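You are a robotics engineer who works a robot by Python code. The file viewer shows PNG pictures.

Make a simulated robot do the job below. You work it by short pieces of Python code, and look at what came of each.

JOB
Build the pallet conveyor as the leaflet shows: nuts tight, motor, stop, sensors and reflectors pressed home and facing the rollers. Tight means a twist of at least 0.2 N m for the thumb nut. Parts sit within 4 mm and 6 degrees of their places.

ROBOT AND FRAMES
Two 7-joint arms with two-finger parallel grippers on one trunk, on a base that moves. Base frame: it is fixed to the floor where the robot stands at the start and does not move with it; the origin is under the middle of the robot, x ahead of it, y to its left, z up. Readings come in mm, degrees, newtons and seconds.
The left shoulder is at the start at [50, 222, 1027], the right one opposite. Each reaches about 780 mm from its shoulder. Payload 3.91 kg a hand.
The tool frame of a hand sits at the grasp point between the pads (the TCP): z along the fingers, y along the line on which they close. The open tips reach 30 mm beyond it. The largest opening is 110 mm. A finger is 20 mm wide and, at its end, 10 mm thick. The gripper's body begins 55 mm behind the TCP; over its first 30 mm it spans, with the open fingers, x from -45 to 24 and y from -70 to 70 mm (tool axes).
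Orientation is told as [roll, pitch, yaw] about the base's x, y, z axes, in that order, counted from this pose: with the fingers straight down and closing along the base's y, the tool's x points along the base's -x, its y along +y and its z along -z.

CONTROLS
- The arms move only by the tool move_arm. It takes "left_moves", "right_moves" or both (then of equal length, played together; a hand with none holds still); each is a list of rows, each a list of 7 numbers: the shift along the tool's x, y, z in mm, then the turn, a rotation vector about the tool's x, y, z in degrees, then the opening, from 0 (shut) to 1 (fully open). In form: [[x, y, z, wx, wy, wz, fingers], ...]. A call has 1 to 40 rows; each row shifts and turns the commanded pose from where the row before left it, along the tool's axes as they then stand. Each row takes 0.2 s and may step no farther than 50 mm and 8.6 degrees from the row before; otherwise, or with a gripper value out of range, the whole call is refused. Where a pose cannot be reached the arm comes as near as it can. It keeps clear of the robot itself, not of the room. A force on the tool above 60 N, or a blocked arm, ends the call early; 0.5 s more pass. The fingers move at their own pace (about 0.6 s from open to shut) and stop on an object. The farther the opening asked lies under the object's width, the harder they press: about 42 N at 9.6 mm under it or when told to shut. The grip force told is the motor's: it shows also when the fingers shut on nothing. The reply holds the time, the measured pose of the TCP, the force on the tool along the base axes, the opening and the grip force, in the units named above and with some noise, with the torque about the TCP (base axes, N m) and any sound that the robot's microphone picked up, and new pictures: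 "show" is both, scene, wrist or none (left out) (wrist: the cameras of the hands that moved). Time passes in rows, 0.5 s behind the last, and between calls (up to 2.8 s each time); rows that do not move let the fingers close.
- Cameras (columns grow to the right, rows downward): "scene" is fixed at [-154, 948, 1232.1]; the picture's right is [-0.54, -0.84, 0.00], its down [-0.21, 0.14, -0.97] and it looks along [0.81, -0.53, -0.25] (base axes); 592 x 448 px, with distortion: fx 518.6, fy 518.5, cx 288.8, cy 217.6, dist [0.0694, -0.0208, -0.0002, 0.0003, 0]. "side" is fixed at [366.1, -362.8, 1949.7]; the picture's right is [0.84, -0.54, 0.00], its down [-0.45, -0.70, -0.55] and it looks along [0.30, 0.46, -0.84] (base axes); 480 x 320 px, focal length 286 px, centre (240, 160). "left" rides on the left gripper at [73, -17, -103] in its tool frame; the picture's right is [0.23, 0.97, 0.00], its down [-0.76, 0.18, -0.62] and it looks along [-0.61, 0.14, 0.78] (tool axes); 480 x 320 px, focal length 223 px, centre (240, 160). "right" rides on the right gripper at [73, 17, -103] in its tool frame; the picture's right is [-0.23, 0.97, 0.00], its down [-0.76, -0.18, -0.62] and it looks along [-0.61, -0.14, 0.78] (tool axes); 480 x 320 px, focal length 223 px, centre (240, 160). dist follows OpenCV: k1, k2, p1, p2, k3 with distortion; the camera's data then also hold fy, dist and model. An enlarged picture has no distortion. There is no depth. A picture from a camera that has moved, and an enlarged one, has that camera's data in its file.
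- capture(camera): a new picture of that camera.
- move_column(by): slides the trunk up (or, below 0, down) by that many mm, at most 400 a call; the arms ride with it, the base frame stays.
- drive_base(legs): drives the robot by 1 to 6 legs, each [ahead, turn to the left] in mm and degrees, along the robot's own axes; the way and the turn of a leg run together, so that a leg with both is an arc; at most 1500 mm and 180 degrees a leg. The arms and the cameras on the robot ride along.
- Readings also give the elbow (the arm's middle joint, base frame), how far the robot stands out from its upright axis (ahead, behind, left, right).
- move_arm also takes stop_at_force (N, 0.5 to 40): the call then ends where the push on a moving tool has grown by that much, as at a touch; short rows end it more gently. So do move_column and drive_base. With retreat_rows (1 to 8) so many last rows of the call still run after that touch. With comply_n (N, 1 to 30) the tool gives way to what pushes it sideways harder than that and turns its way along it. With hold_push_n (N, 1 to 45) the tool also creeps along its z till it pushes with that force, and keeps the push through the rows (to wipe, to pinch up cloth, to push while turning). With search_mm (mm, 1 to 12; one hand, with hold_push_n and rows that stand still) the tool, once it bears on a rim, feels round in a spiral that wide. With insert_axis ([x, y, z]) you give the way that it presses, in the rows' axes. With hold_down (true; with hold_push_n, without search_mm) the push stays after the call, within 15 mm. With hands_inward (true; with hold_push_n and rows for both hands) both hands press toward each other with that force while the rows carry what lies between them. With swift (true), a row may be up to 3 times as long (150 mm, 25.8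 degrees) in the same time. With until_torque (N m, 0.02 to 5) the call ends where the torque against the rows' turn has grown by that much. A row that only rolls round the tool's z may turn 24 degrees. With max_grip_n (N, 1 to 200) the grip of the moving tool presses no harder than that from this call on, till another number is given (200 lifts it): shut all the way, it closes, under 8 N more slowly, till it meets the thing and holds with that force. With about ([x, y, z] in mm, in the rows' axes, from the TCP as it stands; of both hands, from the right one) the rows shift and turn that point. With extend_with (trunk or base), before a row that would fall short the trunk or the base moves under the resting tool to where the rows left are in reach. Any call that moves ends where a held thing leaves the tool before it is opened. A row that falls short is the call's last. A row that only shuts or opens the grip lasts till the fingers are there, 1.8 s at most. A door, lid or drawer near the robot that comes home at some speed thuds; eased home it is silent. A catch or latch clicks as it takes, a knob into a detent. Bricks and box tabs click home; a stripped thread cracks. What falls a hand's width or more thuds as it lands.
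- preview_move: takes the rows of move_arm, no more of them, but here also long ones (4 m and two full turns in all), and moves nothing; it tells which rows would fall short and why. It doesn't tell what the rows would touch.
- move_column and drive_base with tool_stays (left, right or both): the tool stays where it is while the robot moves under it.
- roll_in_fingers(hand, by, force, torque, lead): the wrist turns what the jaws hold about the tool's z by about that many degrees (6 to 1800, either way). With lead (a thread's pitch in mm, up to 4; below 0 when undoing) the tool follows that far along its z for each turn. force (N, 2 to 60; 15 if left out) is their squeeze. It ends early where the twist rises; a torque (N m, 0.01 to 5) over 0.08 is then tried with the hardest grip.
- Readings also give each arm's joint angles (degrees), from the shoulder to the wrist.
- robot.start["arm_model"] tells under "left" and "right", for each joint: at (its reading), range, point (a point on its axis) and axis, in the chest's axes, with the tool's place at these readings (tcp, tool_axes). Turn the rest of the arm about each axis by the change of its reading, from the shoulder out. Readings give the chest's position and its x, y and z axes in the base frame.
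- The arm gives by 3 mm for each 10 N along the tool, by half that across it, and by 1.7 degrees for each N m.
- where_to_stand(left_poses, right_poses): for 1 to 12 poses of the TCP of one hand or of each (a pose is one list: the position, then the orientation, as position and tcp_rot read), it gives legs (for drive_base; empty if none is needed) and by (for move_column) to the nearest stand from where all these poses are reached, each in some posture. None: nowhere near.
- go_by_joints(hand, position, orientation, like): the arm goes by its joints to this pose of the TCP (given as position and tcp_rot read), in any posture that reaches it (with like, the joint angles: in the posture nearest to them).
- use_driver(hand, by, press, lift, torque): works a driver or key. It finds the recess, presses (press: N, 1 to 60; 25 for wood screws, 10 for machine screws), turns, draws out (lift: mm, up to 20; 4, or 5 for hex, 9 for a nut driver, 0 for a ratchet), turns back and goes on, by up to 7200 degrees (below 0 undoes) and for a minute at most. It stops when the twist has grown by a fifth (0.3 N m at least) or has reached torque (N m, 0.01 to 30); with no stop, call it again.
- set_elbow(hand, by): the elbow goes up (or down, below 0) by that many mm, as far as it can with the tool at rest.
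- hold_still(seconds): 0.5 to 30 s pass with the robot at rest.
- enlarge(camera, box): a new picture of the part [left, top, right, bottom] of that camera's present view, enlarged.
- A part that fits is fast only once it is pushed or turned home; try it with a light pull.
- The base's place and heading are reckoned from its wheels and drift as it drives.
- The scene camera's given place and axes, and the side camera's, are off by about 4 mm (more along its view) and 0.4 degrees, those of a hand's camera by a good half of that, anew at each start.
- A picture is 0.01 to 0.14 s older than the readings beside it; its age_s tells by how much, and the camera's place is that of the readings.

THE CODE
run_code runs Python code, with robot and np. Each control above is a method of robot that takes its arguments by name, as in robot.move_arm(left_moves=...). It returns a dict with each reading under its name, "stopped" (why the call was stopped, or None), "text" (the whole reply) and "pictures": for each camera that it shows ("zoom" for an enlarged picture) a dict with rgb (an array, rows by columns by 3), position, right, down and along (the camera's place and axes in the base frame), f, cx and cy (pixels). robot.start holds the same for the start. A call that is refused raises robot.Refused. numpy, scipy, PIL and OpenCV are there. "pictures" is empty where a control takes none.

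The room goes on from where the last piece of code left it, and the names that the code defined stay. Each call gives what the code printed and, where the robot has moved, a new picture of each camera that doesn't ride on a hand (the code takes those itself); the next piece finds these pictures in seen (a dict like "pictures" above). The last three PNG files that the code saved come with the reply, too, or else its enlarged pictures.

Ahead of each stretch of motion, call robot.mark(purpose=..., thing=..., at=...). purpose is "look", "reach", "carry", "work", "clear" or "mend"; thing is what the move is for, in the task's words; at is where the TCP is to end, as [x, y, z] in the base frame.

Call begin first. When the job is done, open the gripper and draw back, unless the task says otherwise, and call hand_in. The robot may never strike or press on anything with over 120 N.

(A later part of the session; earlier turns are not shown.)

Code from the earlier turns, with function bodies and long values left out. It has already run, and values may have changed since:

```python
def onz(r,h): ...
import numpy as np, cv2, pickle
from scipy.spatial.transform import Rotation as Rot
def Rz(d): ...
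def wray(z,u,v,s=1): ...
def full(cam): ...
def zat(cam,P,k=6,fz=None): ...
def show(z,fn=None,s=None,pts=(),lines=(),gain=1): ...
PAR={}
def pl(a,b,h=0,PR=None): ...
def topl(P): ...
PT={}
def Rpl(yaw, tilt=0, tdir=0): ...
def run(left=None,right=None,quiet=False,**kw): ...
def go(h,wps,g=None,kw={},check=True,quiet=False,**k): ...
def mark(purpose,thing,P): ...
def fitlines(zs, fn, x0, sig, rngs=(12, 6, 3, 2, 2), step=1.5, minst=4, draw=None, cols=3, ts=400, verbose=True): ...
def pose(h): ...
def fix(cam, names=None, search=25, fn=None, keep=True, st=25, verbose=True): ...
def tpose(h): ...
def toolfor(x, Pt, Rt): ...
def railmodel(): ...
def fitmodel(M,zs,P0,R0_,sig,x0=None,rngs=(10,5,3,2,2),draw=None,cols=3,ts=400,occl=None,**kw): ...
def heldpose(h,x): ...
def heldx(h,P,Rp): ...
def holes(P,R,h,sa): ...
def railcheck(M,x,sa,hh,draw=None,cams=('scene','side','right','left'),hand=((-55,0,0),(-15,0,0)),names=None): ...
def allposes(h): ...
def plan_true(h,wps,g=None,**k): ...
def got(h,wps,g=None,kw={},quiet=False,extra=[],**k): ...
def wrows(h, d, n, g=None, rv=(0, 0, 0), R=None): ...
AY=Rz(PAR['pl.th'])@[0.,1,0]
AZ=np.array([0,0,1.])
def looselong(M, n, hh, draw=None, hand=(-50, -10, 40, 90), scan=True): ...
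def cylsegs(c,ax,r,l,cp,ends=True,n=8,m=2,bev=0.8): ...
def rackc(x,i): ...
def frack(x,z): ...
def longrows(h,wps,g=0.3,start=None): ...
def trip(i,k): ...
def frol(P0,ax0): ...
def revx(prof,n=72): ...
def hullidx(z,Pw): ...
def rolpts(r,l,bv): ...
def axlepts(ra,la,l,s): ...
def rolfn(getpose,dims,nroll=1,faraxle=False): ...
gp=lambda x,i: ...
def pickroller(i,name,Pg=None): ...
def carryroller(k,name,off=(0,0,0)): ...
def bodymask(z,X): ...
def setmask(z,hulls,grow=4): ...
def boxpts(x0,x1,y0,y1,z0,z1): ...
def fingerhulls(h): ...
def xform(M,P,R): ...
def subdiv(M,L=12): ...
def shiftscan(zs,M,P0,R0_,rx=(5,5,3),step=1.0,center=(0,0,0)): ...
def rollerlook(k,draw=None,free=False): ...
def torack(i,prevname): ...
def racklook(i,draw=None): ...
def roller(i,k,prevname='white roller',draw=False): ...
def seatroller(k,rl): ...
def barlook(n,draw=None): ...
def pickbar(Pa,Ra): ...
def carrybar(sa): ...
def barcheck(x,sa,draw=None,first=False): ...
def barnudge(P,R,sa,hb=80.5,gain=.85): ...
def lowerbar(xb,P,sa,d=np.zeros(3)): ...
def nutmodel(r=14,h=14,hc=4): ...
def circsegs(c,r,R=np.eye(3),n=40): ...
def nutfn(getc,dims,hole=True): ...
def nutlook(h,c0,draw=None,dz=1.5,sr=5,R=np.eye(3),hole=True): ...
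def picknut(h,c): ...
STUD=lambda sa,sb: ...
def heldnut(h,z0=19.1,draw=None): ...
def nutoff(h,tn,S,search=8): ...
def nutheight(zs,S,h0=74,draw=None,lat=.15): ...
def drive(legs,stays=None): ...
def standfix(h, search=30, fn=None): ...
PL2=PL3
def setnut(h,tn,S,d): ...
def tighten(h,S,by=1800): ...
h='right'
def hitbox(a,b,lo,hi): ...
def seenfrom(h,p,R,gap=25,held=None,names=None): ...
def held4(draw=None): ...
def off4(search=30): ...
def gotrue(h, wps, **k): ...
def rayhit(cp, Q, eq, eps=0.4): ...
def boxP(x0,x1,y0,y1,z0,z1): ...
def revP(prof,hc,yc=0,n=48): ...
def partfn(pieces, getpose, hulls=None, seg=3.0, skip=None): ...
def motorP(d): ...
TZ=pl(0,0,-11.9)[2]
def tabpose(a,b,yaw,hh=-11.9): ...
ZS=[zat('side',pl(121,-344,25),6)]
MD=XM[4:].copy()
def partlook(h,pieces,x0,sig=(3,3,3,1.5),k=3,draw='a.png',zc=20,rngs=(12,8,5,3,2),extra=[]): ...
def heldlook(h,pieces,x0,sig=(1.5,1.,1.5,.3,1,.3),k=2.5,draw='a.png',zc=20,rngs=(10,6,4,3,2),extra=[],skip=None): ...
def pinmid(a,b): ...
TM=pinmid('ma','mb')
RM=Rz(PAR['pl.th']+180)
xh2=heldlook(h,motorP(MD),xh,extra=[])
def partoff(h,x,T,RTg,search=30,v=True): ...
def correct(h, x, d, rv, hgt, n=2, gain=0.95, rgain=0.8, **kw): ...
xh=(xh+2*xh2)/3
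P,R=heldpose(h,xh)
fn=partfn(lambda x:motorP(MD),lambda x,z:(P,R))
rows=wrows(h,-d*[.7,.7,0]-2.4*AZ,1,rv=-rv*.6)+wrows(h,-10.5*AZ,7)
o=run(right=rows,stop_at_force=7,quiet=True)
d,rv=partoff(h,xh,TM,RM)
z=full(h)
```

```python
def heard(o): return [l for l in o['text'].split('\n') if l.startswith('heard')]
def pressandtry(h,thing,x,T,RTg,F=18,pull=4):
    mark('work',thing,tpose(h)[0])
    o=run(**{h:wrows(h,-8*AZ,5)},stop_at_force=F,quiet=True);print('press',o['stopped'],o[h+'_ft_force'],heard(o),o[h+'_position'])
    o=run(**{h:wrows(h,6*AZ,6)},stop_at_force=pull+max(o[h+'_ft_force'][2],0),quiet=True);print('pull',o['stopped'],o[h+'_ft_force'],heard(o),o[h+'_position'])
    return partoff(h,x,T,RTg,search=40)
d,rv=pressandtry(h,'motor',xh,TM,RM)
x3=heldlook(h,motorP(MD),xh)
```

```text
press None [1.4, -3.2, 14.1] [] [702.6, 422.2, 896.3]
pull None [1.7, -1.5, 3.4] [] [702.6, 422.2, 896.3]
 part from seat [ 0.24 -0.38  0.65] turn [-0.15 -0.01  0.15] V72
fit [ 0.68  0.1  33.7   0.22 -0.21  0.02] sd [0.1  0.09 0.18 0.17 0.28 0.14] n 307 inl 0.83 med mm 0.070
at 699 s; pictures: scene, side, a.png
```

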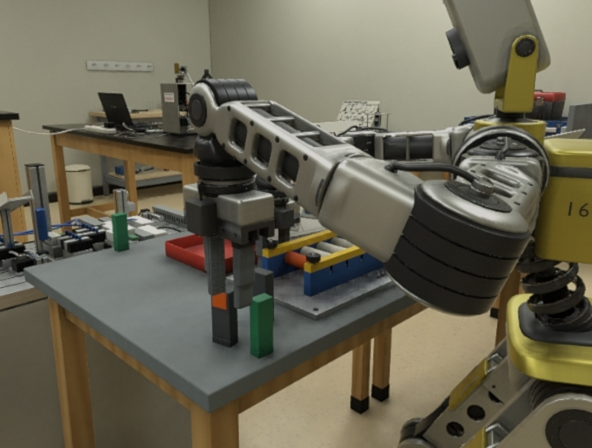

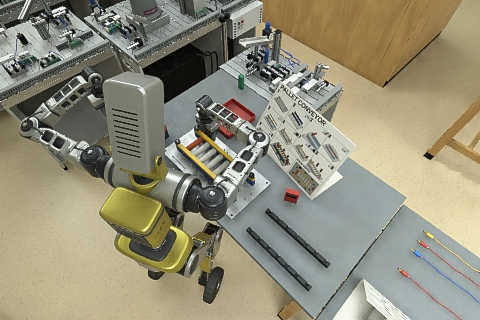

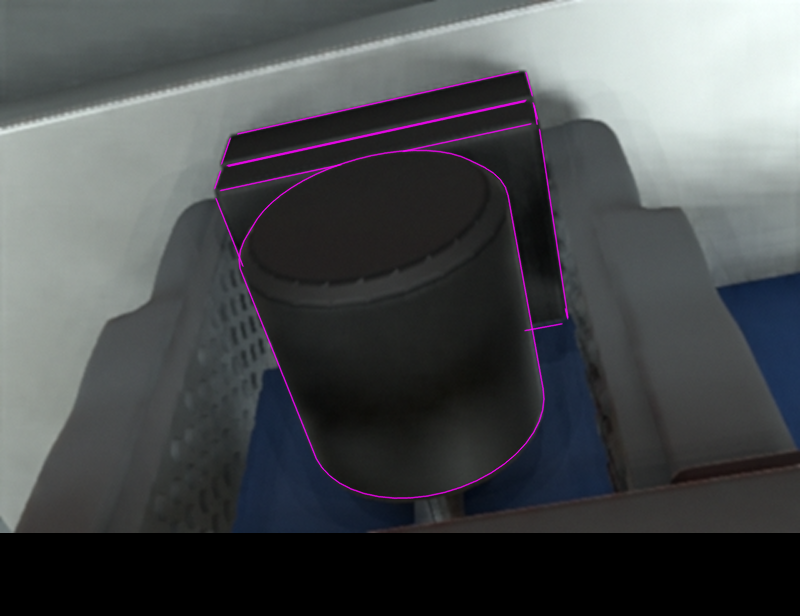

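```python
o=run(right=wrows(h,5*AZ,4),stop_at_force=9,quiet=True);print('pull',o['stopped'],o[h+'_ft_force'],heard(o),o[h+'_position'])
d,rv=partoff(h,xh,TM,RM,search=40)
```

```text
pull None [2.5, -1.9, -9.6] [] [702.6, 422.2, 896.3]
 part from seat [ 0.24 -0.38  0.65] turn [-0.16  0.    0.15] V73
at 700 s; pictures: scene, side, 2910_zoom.png, 2911_zoom.png, 2912_zoom.png
```

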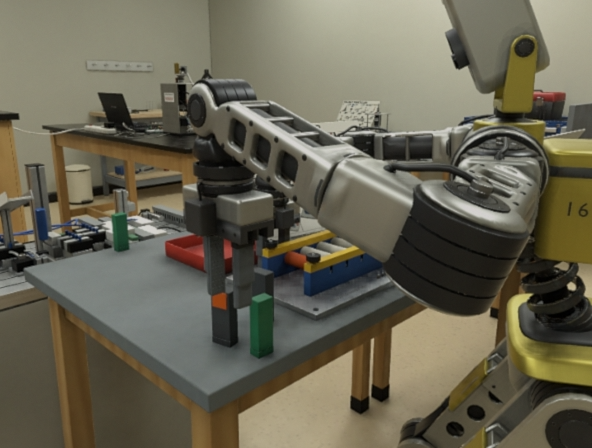

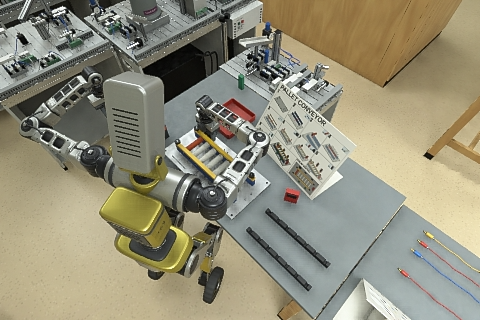

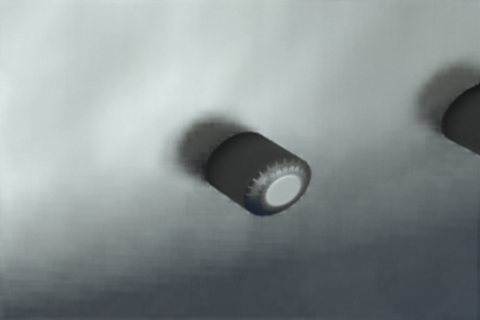

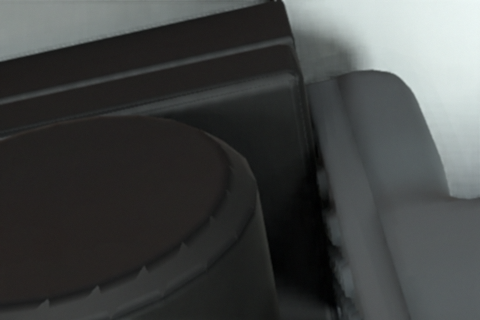

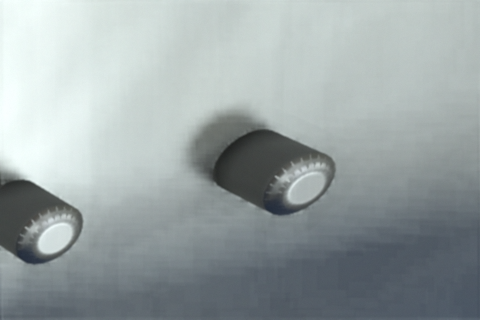

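```python
p,R=pose(h)
mark('clear','motor',p+[0,0,100])
o=run(right=wrows(h,-3.0*AZ,1,g=0.0)+wrows(h,0*AZ,1,g=0.6)+wrows(h,25*AZ,1,g=.6)+wrows(h,45*AZ,1,g=.6)+wrows(h,30*AZ,1,g=.6))
fix(h,search=40)
z=zat(h,TM+[0,0,20],3);FH=fingerhulls(h)
fn=partfn(lambda x:motorP(MD),lambda x,z:tabpose(*x),hulls=lambda z_:FH)
x=fitlines([z],fn,[92.61,135.86,180,0],[2,2,2,1.5],rngs=(8,5,3,2),step=1,minst=2,draw='a.png',cols=1,ts=800)
for uv in[(475,462),(662,515)]:print(np.round(topl(onz(wray(ZS[0],*uv,2.5),TZ)),1))
for uv in[(438,145),(762,222),(393,235)]:print(np.round(topl(onz(wray(ZS[1],*uv,2.5),TZ)),1))
for hh in(55,60,65,70):print(hh,[np.round(topl(onz(wray(ZS[0],*uv,2.5),pl(0,0,hh)[2]))[:2],1) for uv in[(511,341),(706,394),(720,336),(526,281)]])
```

```text
t=701.5 stop=None
 right p=[700.9, 422.5, 996.1] r=[0.2, -0.2, -168.7] F=[0.2, -0.4, 0.7] T=[0.02, 0.03, 0.01] gap=65.6 gf=0.1
    q=[95.7, 12.9, -80.8, 84.2, -85.3, 101.1, 96.3] elbow=[768.8, 148.5, 1130.4]
 base=[335.3, 167.7, 35.5] chest=[332.4, 169.0, 1099.5]
 >> right joints allow a turn about the tool's z of: [70.0, -260.0]
 >> stops so far: 1
   plate coords right [ 91.65 132.74 136.04] rpy [   0.18   -0.09 -179.83]
view (130, 'right') n 3 med mm 0.03 worst s1a 0.04
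right ['scrFL', 's1a', 's1b']
V74.tx=-2.05(0.64) V74.rx=-0.05(0.14) V74.ty=0.79(0.55) V74.ry=-0.07(0.12) V74.tz=1.00(0.27) V74.rz=-0.04(0.06)
fit [ 92.93 135.52 180.45   0.94] sd [0.12 0.06 0.2  0.39] n 366 inl 0.64 med mm 0.186
[  99.4 -324.6  -11.9]
[ 124.5 -372.4  -11.9]
[ 126.1 -368.9  -11.9]
[ 100.8 -321.4  -11.9]
[ 143.8 -359.8  -11.9]
55 [array([ 103.6, -322.8]), array([ 128.8, -370.2]), array([ 145.2, -361.8]), array([ 120.5, -313.8])]
60 [array([ 101.1, -324. ]), array([ 126.2, -371.1]), array([ 142.5, -362.8]), array([ 118., -315.])]
65 [array([  98.7, -325.2]), array([ 123.7, -372.1]), array([ 139.9, -363.8]), array([ 115.5, -316.3])]
70 [array([  96.3, -326.4]), array([ 121.1, -373.1]), array([ 137.3, -364.8]), array([ 113. , -317.5])]
at 701 s; pictures: scene, side, a.png
```

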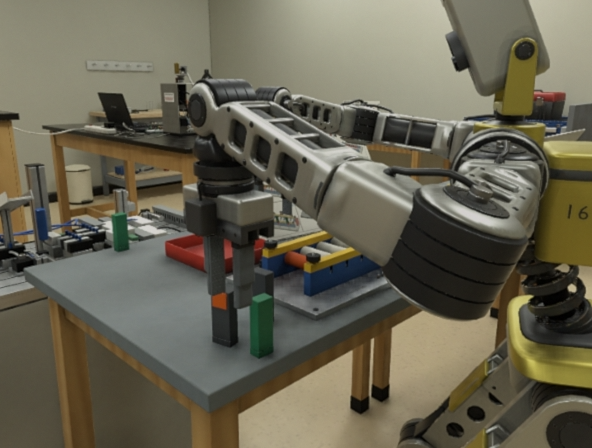

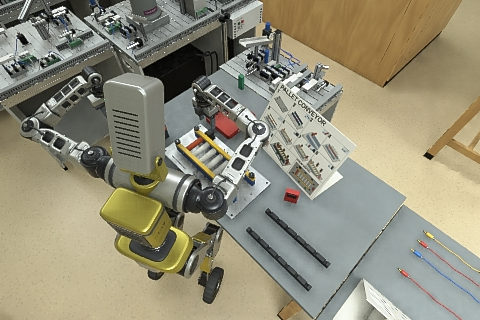

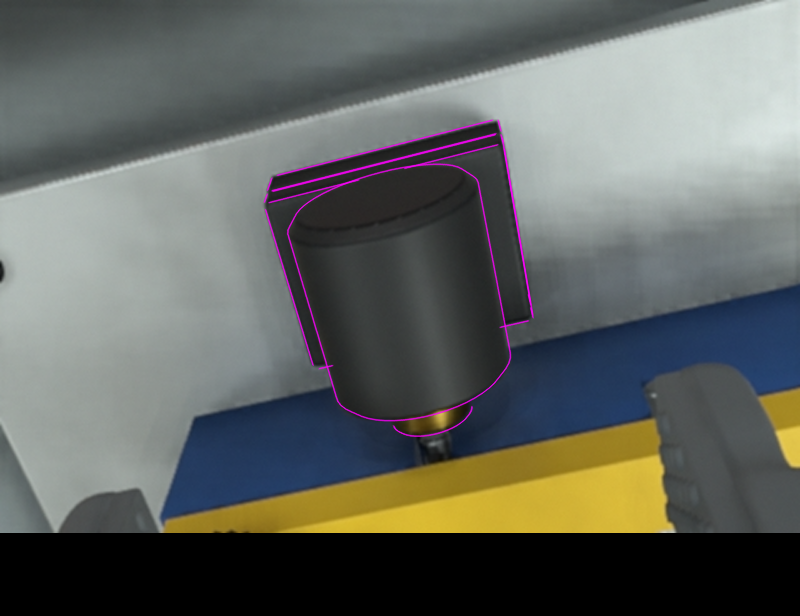

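```python
def stopP(d):
    D,W,H,h1,bw,b0,b1,bt=d
    return [boxP(-D,D,-W,W,0,h1),boxP(-D+.1,D-.1,-W+.1,W-.1,h1,H),boxP(D-.1,D+bt,-bw,bw,b0,b1)]
fn=partfn(lambda x:stopP(x[4:]),lambda x,z:tabpose(*x[:4]))
x0=[120.2,-344.2,207.7,-11.9, 9.3,27,75.5,10.5,20,45,65,4];sg=[2,2,2,.3, 1,1,2,1,2,5,5,2]
x=fitlines(ZS[:1],fn,x0,sg,rngs=(10,6,4),step=1,minst=2);fn.cache.clear()
XS=fitlines(ZS[:1],fn,x,sg,rngs=(4,3,2),step=1,minst=2,draw='a.png',cols=1,ts=1000);SD=XS[4:].copy()
Ps,Rs_=tabpose(*XS[:3])
mark('reach','stop',Ps+[0,0,78])
o=drive([[-60,-24]])
standfix('right',40,'b.png');allposes('right')
z=full('left');show(z,'c.png')
```

```text
fit [ 118.82 -344.34  207.3   -11.91    9.88   26.93   78.02    3.18   19.85   56.88   77.67    7.54] sd [0.31 0.15 0.24 0.3  0.12 0.07 0.58 0.57 0.14 0.89 0.66 0.31] n 626 inl 0.93 med mm 0.151
fit [ 119.83 -343.89  207.37  -11.9     9.87   27.     76.06    0.59   19.87   55.37   75.9     7.82] sd [0.24 0.12 0.23 0.3  0.12 0.07 0.45 0.41 0.16 0.81 0.54 0.32] n 684 inl 0.98 med mm 0.105
t=703.3 stop=None
 left p=[529.3, 605.1, 1008.1] r=[0.0, 0.1, 74.2] F=[0.1, -0.2, 0.2] T=[-0.01, 0.0, -0.01] gap=41.4 gf=0.0
    q=[89.9, 86.9, -69.7, 114.2, -81.3, 108.4, -87.8] elbow=[260.6, 671.1, 1106.7]
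 right p=[719.5, 223.3, 997.9] r=[0.2, -0.1, 166.8] F=[0.7, 0.7, 1.1] T=[0.03, -0.01, 0.0] gap=65.6 gf=0.0
    q=[95.6, 12.9, -80.9, 84.3, -85.4, 101.0, 96.3] elbow=[666.3, -55.4, 1129.8]
 base=[275.1, 145.2, 10.7] chest=[279.1, 145.9, 1098.0]
 >> stops so far: 1
axis [-380.  -58.] rel -0.4
   plate coords left [-42.9  344.12 147.42] rpy [ 0.08  0.08 63.27]
   plate coords right [ 70.77 -66.17 136.38] rpy [  0.17  -0.18 155.76]
view (132, 'right') n 7 med mm 0.02 worst stb 0.07
S5.x=5.26(1.51) S5.y=1.20(1.94) S5.z=-0.05(0.29) S5.th=0.87(0.15)
V75.tx=-0.04(1.47) V75.rx=0.10(0.08) V75.ty=-0.71(1.17) V75.ry=-0.01(0.09) V75.tz=1.03(0.96) V75.rz=-0.00(0.12)
['scrFL', 'scrNR', 's1a', 's2a', 's1b', 's2b', 'stb']
tcp  [ 69.73 -63.2  137.44] [  0.2   -0.1  155.94]
cam  [ 69.41 -62.26 136.33] [  0.17  -0.18 155.97]
true [ 69.51 -62.28 134.94] [  0.19  -0.08 155.96]
at 703 s; pictures: scene, side, a.png, b.png, c.png
```

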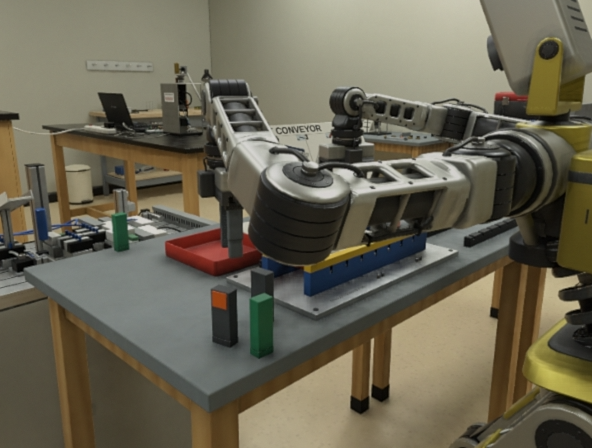

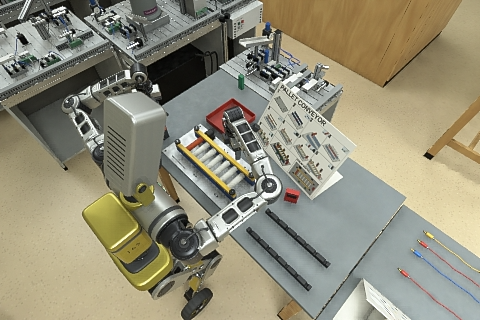

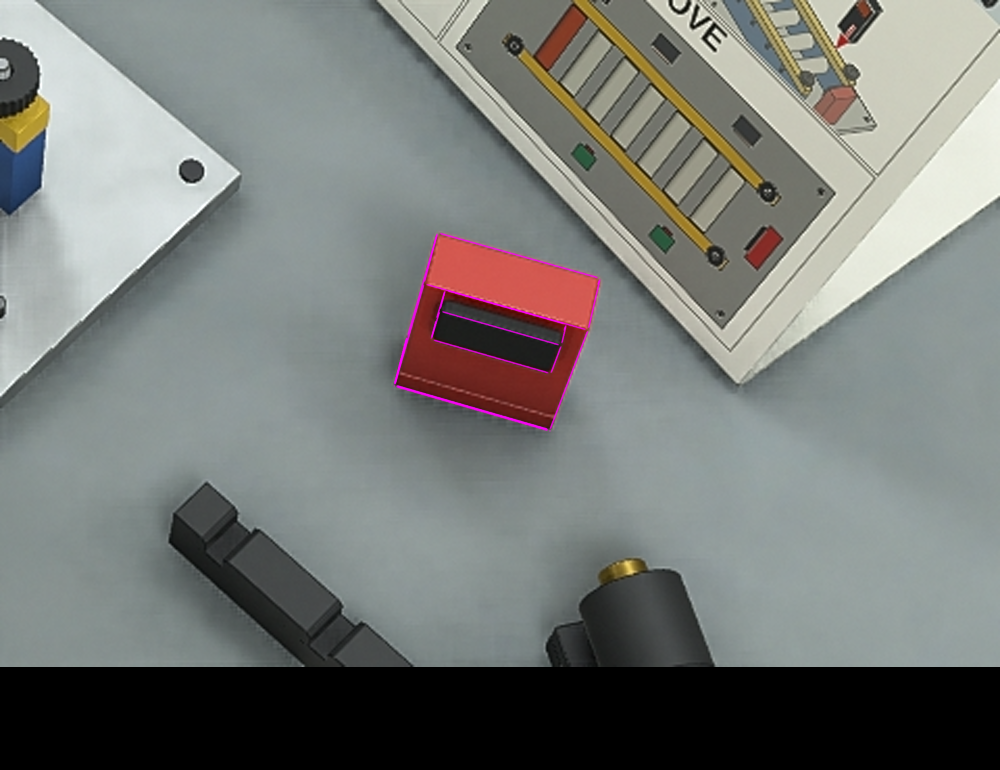

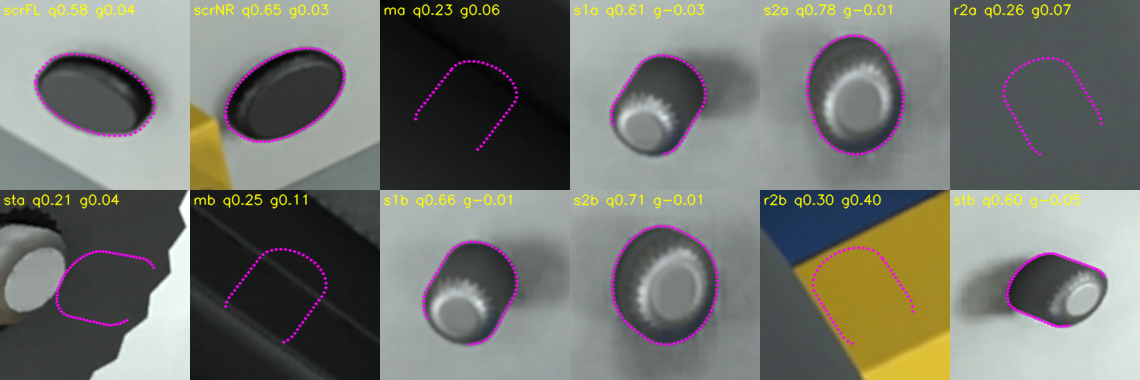

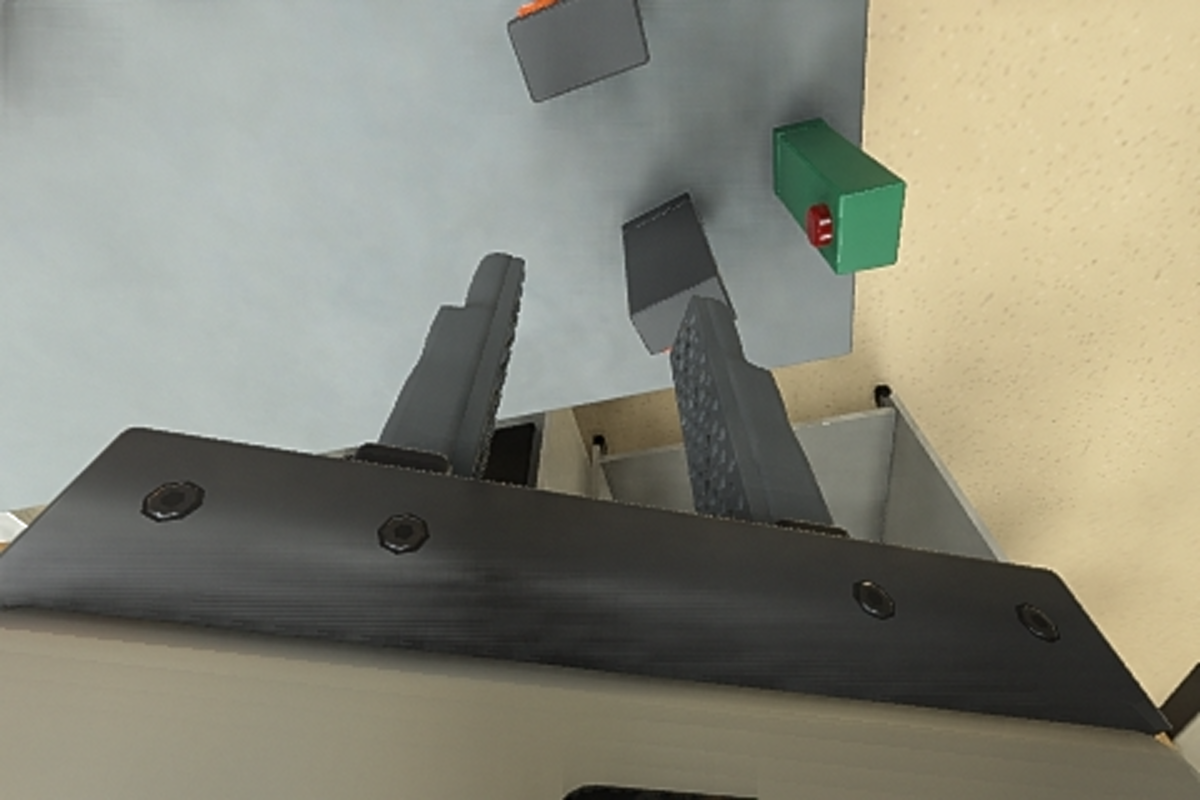

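```python
SD=np.array([9.87,27.0,76,10.7,19.9,47,67.5,4.])
h='right'
o=go(h,[(pl(112,-290,130),Rpl(200)),(Ps+[0,0,116],Rpl(XS[2]))],g=0.66,blend=40)
fix(h,search=40);allposes(h)
z=full(h);show(z,'b.png')
z=zat(h,Ps+[0,0,45],2.2);FH=fingerhulls(h);ZS2=[z,ZS[0]]
fn=partfn(lambda x:stopP(np.r_[x[4:8],SD[4:]])[:2],lambda x,z_:tabpose(*(x[:4]+(np.r_[x[8:10],0,x[10]] if z_ is z else 0))),hulls=lambda z_:FH if z_ is z else [])
x0=np.r_[XS[:4],SD[:4],0,0,0];sg=[2,2,2,.3, 1,1,2,.5, 1.5,1.5,1]
x=fitlines(ZS2,fn,x0,sg,rngs=(12,8,5),step=1,minst=2);fn.cache.clear()
x=fitlines(ZS2,fn,x,sg,rngs=(4,3,2),step=1,minst=2,draw='a.png',cols=2,ts=800)
```

```text
t=705.9 stop=None
 right p=[821.1, -45.7, 963.7] r=[0.0, -0.1, -141.9] F=[0.1, 0.6, 0.3] T=[-0.02, -0.01, 0.04] gap=72.3 gf=0.2
    q=[89.8, 50.1, -79.3, 85.7, -90.9, 100.6, 8.3] elbow=[610.9, -235.9, 1101.5]
 base=[274.9, 145.1, 10.7] chest=[278.9, 145.9, 1098.0]
 >> right joints allow a turn about the tool's z of: [160.0, -180.0]
 >> stops so far: 1
   plate coords right [ 119.38 -346.56  102.54] rpy [   0.03   -0.01 -152.83]
view (134, 'right') n 3 med mm 0.03 worst stb 0.03
right ['scrFR', 'sta', 'stb']
V76.tx=0.76(0.55) V76.rx=0.01(0.12) V76.ty=-0.97(0.68) V76.ry=0.00(0.11) V76.tz=-1.22(0.47) V76.rz=0.00(0.11)
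tcp  [ 118.83 -346.52  103.24] [   0.     -0.1  -152.76]
cam  [ 119.38 -346.56  102.54] [   0.03   -0.01 -152.83]
true [ 121.07 -346.93  102.87] [   0.04    0.01 -152.83]
fit [ 117.54 -344.79  207.88  -12.21   10.8    26.56   81.89    7.48    2.89    0.18   -3.15] sd [0.25 0.12 0.15 0.29 0.08 0.06 0.42 0.41 0.36 0.15 0.56] n 910 inl 0.76 med mm 0.234
fit [ 118.   -344.6   207.7   -12.3    11.27   26.64   82.77    7.3     1.68   -0.28   -4.81] sd [0.23 0.12 0.15 0.29 0.07 0.07 0.39 0.37 0.37 0.15 0.58] n 890 inl 0.96 med mm 0.125
at 706 s; pictures: scene, side, b.png, a.png
```

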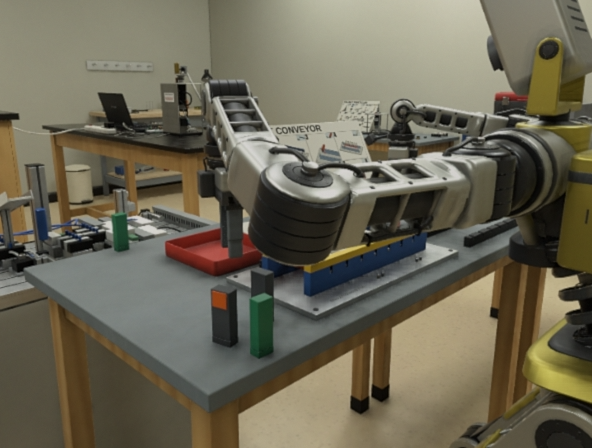

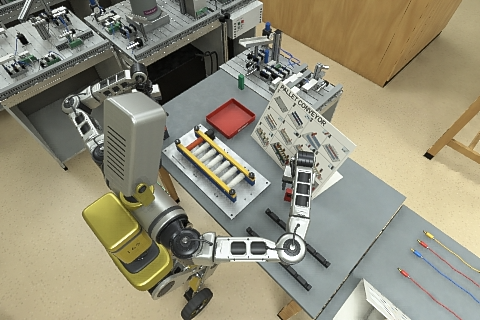

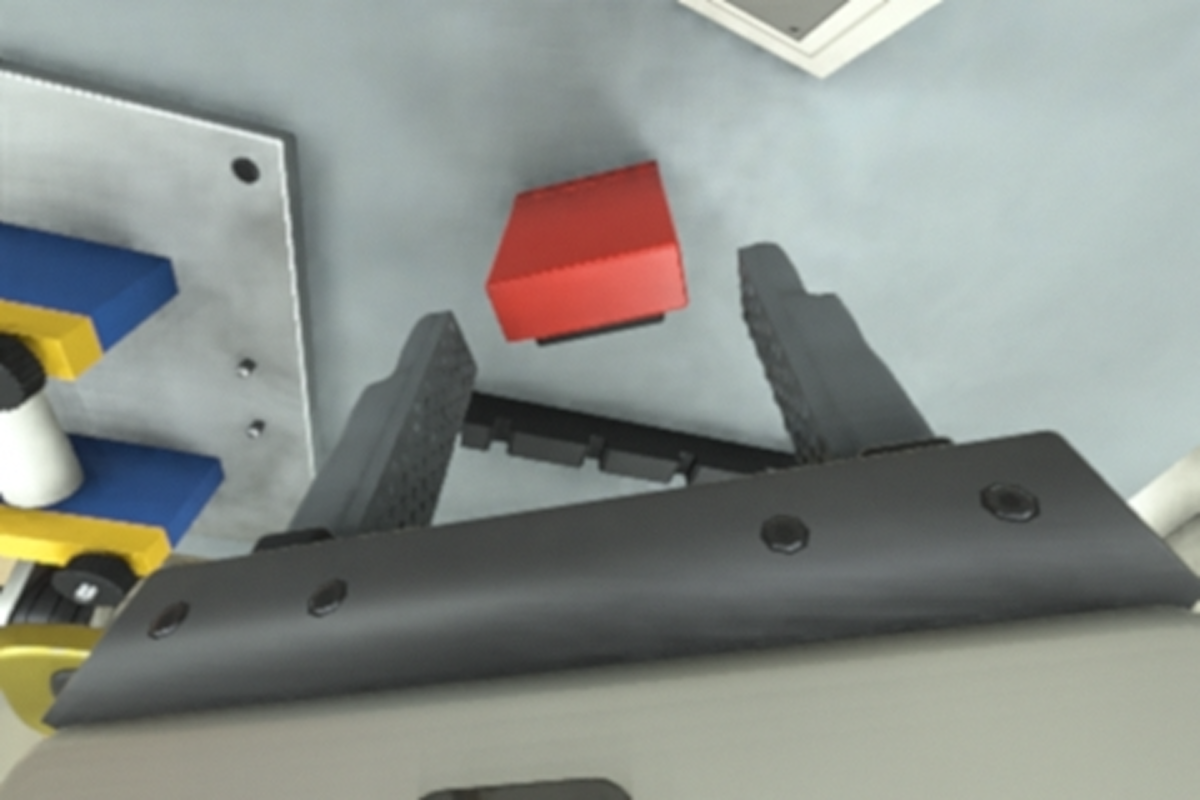

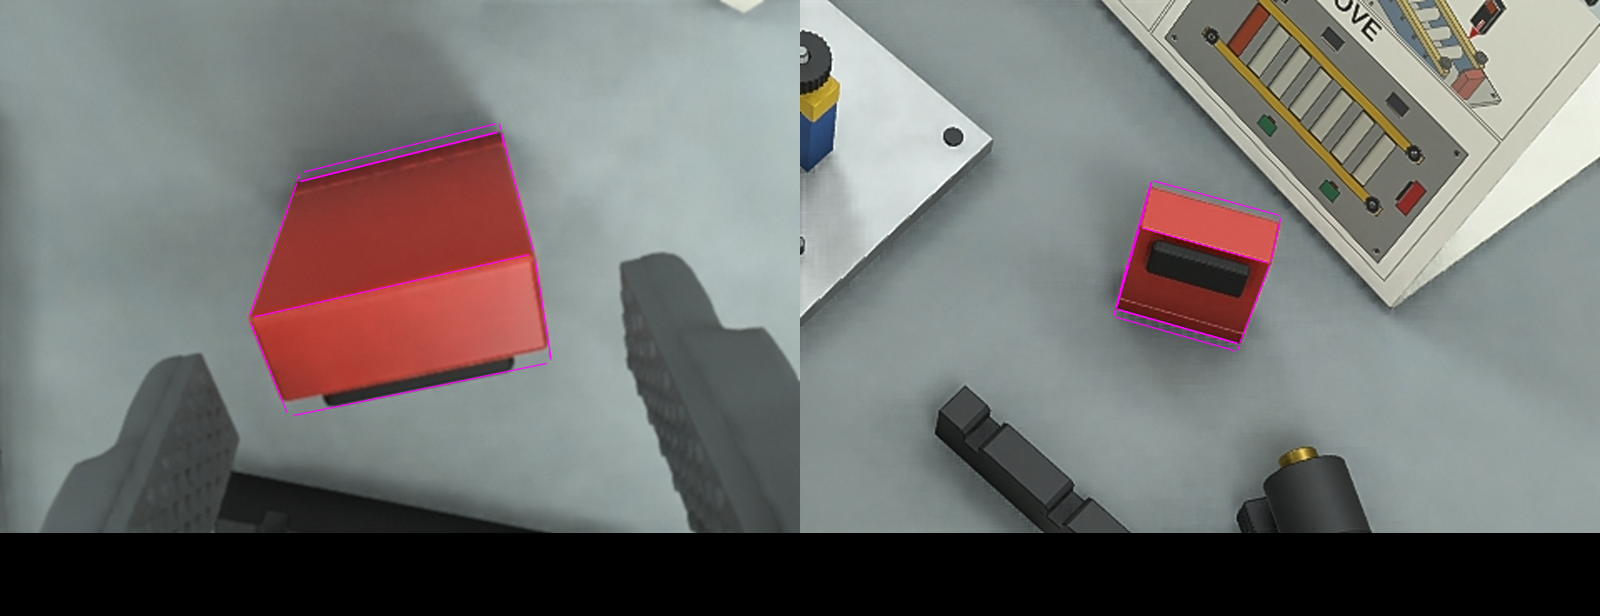

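```python
def stopP(d):
    D,W,H,bw,b0,b1,bt=d
    return [boxP(-D,D,-W,W,0,H),boxP(D,D+bt,-bw,bw,b0,b1)]
fn=partfn(lambda x:stopP(x[4:11]),lambda x,z_:tabpose(*(x[:4]+(np.r_[x[11:13],0,x[13]] if z_ is z else 0))),hulls=lambda z_:FH if z_ is z else [])
x0=np.r_[120.2,-343.8,207.4,-11.9, 9.8,27,75.5,19.9,50,70,6, 0,0,0];sg=[2,2,2,.2, 1,1,2,1,4,4,2, 1.,1.,.7]
fn1=partfn(lambda x:stopP(x0[4:11])[:1],lambda x,z_:tabpose(*x[:4]),hulls=lambda z_:FH)
show(z,'b.png',lines=fn(x0,z))
x=fitlines(ZS2,fn,x0,sg,rngs=(6,4),step=1,minst=5);fn.cache.clear()
x=fitlines(ZS2,fn,x,sg,rngs=(4,3,2),step=1,minst=4,draw='a.png',cols=2,ts=800)
```

```text
fit [ 119.79 -343.89  207.59  -11.93    9.73   26.82   76.34   19.89   51.21   72.04    5.76    0.45   -0.44   -0.3 ] sd [0.16 0.09 0.14 0.2  0.06 0.06 0.26 0.12 0.55 0.33 0.15 0.25 0.11 0.44] n 794 inl 0.96 med mm 0.110
fit [ 119.76 -343.88  207.64  -11.93    9.75   26.82   76.33   19.88   51.31   71.93    5.76    0.45   -0.45   -0.31] sd [0.16 0.1  0.15 0.2  0.06 0.07 0.28 0.12 0.56 0.34 0.15 0.26 0.12 0.46] n 776 inl 0.98 med mm 0.097
at 706 s; pictures: b.png, a.png
```

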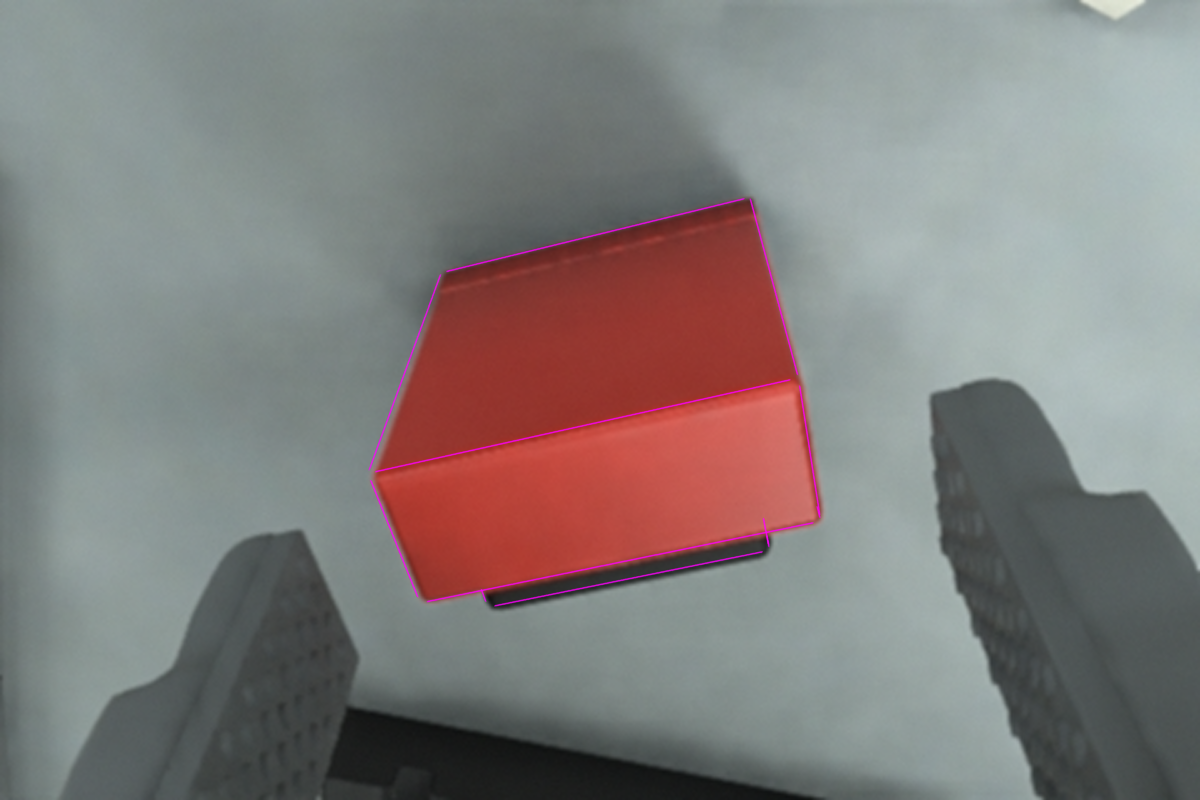

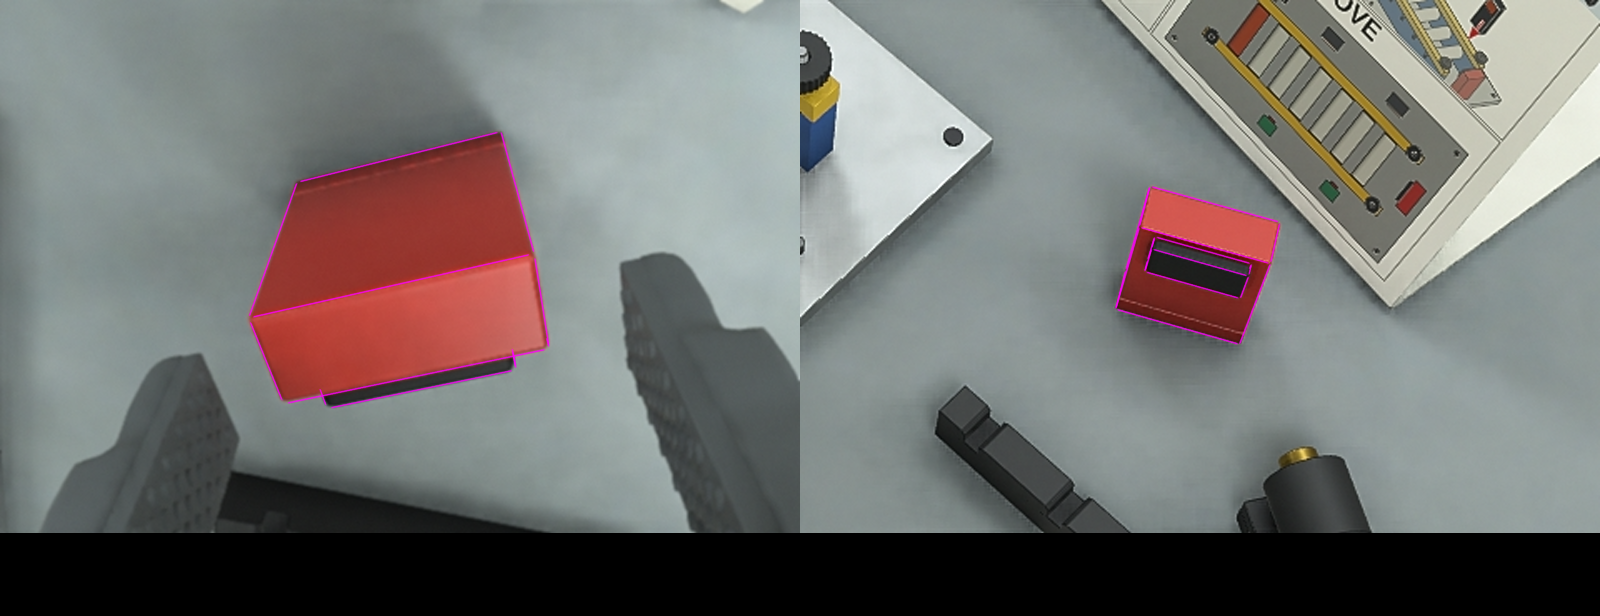

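```python
SD=x[4:11].copy();xs_=x[:4]+np.r_[x[11:13],0,x[13]]
def descend(h,pieces,xp,zg,g,zc=45,k=2.0,draw='a.png'):
    P,R=tabpose(*xp);t=heldx(h,P,R);print(' part in tool',np.round(t,2));dz=t[2]-zg;n=max(2,int(np.ceil(dz/28)))
    w=np.r_[np.ones(n-1),.5];w/=w.sum()
    rows=[[float(t[0]*.95) if i==0 else 0,float(t[1]*.95) if i==0 else 0,float(dz*w[i]),0,0,float(t[5]*.8) if i==0 else 0,g] for i in range(n)]
    p0,_=tpose(h);pc,_=pose(h)
    o=run(**{h:rows},quiet=True);print(o['stopped'],o[h+'_ft_force'])
    return heldlook(h,pieces,np.array([0,0,zg,0,0,0.]),sig=(2,2,2,.3,.3,1),k=k,zc=zc,rngs=(12,8,5,3,2),draw=draw)
t=descend(h,stopP(SD),xs_,58,.66)
```

```text
part in tool [  0.42  -2.78 115.11   0.04  -0.01  -0.47]
None [0.1, -0.6, -0.4]
fit [-1.03  1.11 58.19  0.01  0.08 -0.05] sd [0.1  0.12 0.16 0.12 0.09 0.2 ] n 294 inl 0.91 med mm 0.069
at 707 s; pictures: scene, side, a.png
```

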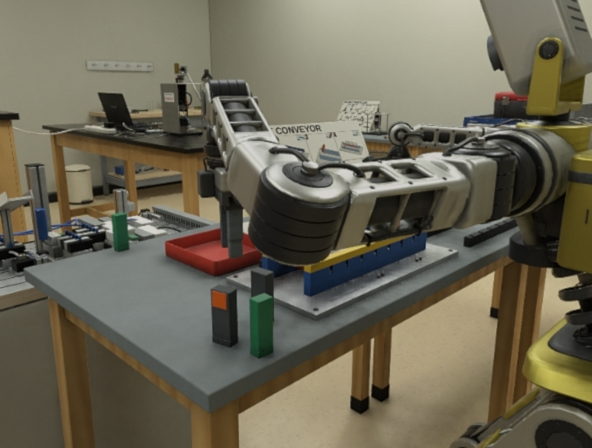

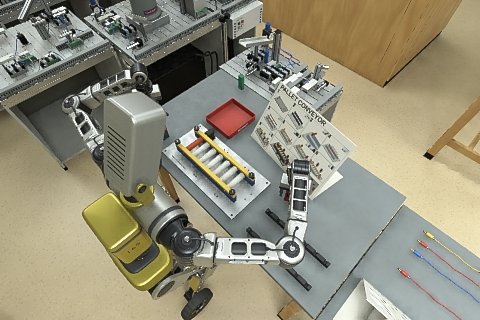

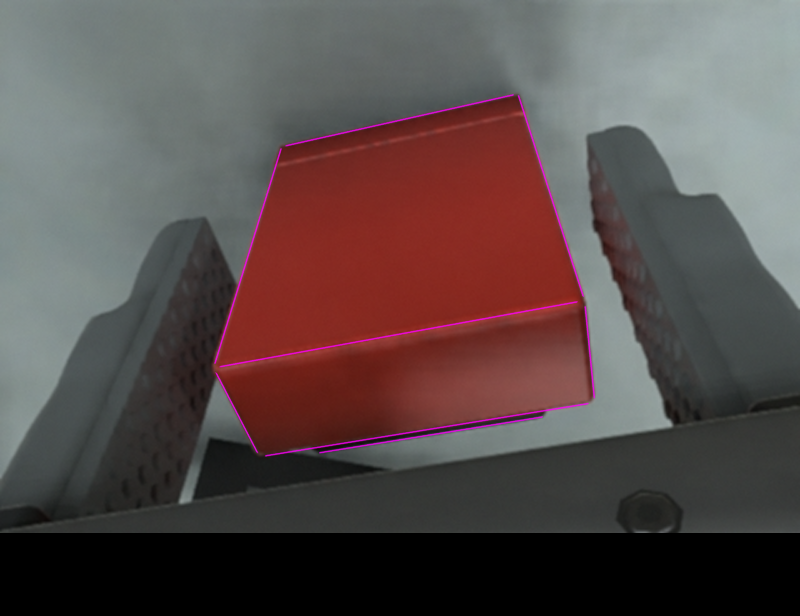

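```python
o=run(right=[[-.7,.7,0,0,0,0,0.0]]);assert 50<o['right_finger_gap']<56
xh=heldlook(h,stopP(SD),np.array([-.3,0,58.2,0,0,0]),k=2,zc=45,draw=None)
TS=pinmid('sta','stb');RS=Rz(PAR['pl.th']+90);print(topl(TS))
mark('carry','stop',toolfor(xh,TS,RS)[0])
Pt,Rt=toolfor(xh,TS-3*AY+30*AZ,RS)
p,R=pose(h);a=topl(p)
wps=[(pl(a[0]-4,a[1]+4,90),Rpl(200)),(pl(55,-288,98),Rpl(140)),(pl(8,-240,95),Rpl(98)),(Pt,Rt)]
o=go(h,wps,blend=30)
fix(h,search=40,fn='b.png');allposes(h)
z=full(h);show(z,'c.png',pts=[PT[n](PAR) for n in PL2])
xh2=heldlook(h,stopP(SD),xh,k=2,zc=45)
```

```text
t=707.9 stop=None
 right p=[820.3, -42.5, 907.8] r=[0.0, 0.0, -141.3] F=[-0.2, 0.4, -0.2] T=[0.0, -0.03, 0.0] gap=53.2 gf=42.5
    q=[83.7, 50.6, -81.1, 87.2, -94.2, 93.9, 8.4] elbow=[608.9, -239.4, 1079.2]
 base=[274.9, 145.1, 10.7] chest=[278.9, 145.9, 1098.0]
 >> right joints allow a turn about the tool's z of: [160.0, -180.0]
 >> stops so far: 1
   plate coords right [ 117.95 -342.09   46.28] rpy [   0.04   -0.12 -152.28]
fit [-0.84  0.12 57.59 -0.32  0.81  0.16] sd [0.14 0.12 0.32 0.15 0.17 0.2 ] n 253 inl 0.69 med mm 0.115
[   0.    -213.299    0.   ]
t=711.7 stop=None
 right p=[680.2, 56.7, 947.9] r=[-0.1, -0.9, 101.2] F=[-0.1, 0.8, -0.1] T=[0.02, -0.01, -0.01] gap=53.2 gf=42.4
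    q=[87.2, 47.4, -79.3, 118.4, -87.4, 97.6, 160.6] elbow=[618.6, -224.7, 1095.2]
 base=[274.9, 145.1, 10.7] chest=[277.8, 144.7, 1101.3]
 >> right joints allow a turn about the tool's z of: [10.0, -330.0]
 >> stops so far: 1
   plate coords right [  -0.53 -217.74   87.59] rpy [-0.14 -0.93 90.27]
view (136, 'right') n 2 med mm 0.01 worst scrNR 0.01
right ['scrFR', 'scrNR']
V77.tx=-0.46(0.61) V77.rx=0.05(0.14) V77.ty=-1.55(0.48) V77.ry=0.01(0.13) V77.tz=-0.57(0.19) V77.rz=-0.08(0.06)
tcp  [  -0.25 -219.41   87.44] [-0.1  -0.9  90.34]
cam  [  -0.53 -217.74   87.59] [-0.14 -0.93 90.27]
true [  -0.46 -219.44   86.97] [-0.17 -0.87 90.34]
fit [-0.65  0.02 56.96 -0.09  0.31  0.24] sd [0.14 0.12 0.3  0.18 0.13 0.2 ] n 245 inl 0.68 med mm 0.098
at 712 s; pictures: scene, side, b.png, c.png, a.png
```

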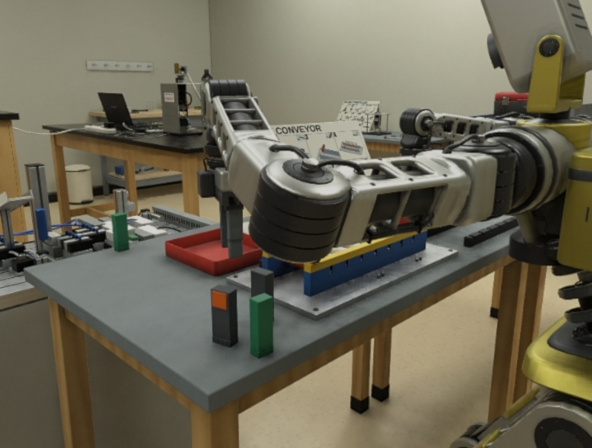

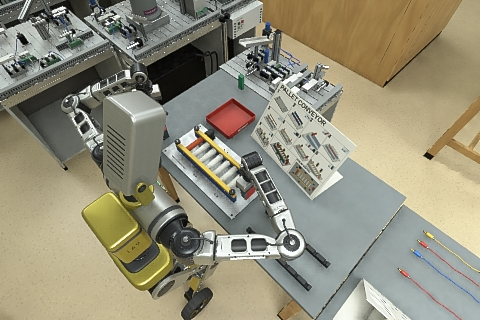

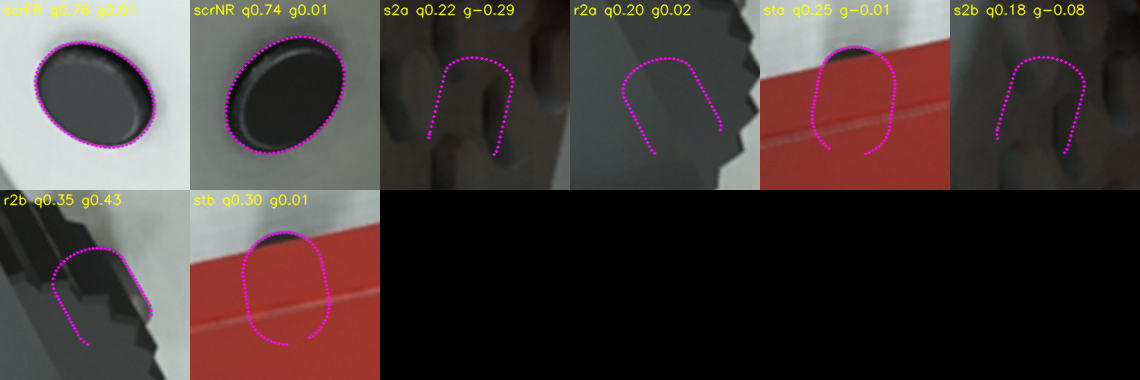

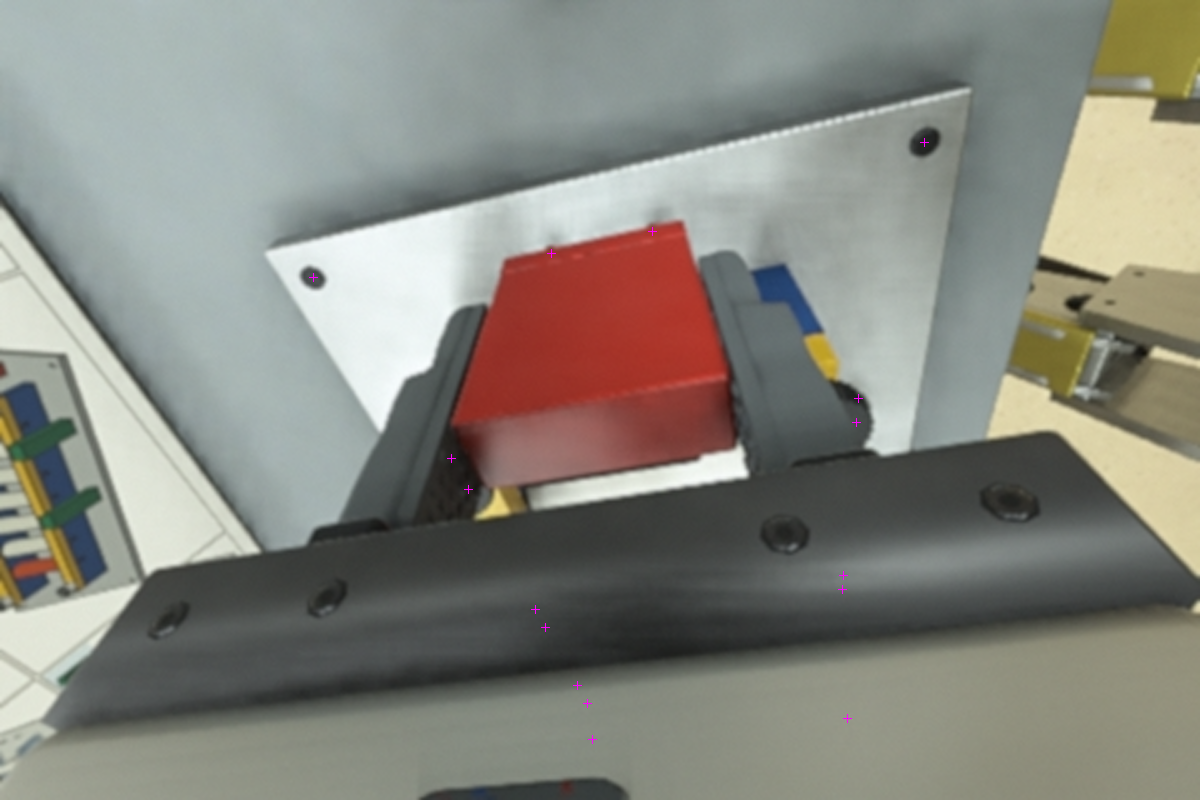

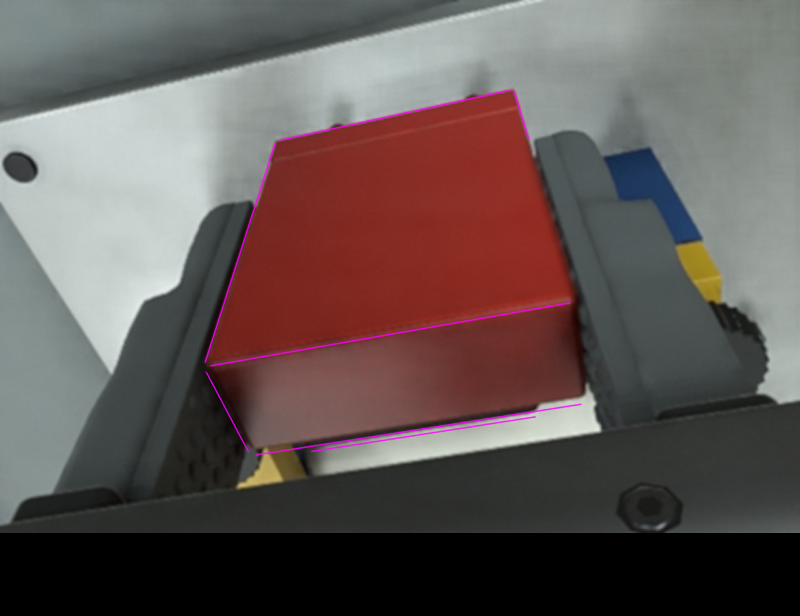

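```python
for x0 in([0.2,0,58.2,0,0,0],[-.4,0,58.6,0,0,0]):
    xh=heldlook(h,stopP(SD),np.array(x0,float),sig=(1,1,1,.2,.3,.3),k=2,zc=45,rngs=(3,3,2,2))
```

```text
fit [-1.22  0.04 58.4  -0.06  0.04  0.01] sd [0.13 0.11 0.24 0.12 0.12 0.17] n 258 inl 0.92 med mm 0.076
fit [-1.21  0.03 58.39 -0.06  0.04 -0.  ] sd [0.13 0.11 0.24 0.12 0.12 0.17] n 258 inl 0.93 med mm 0.077
at 712 s; pictures: a.png
```

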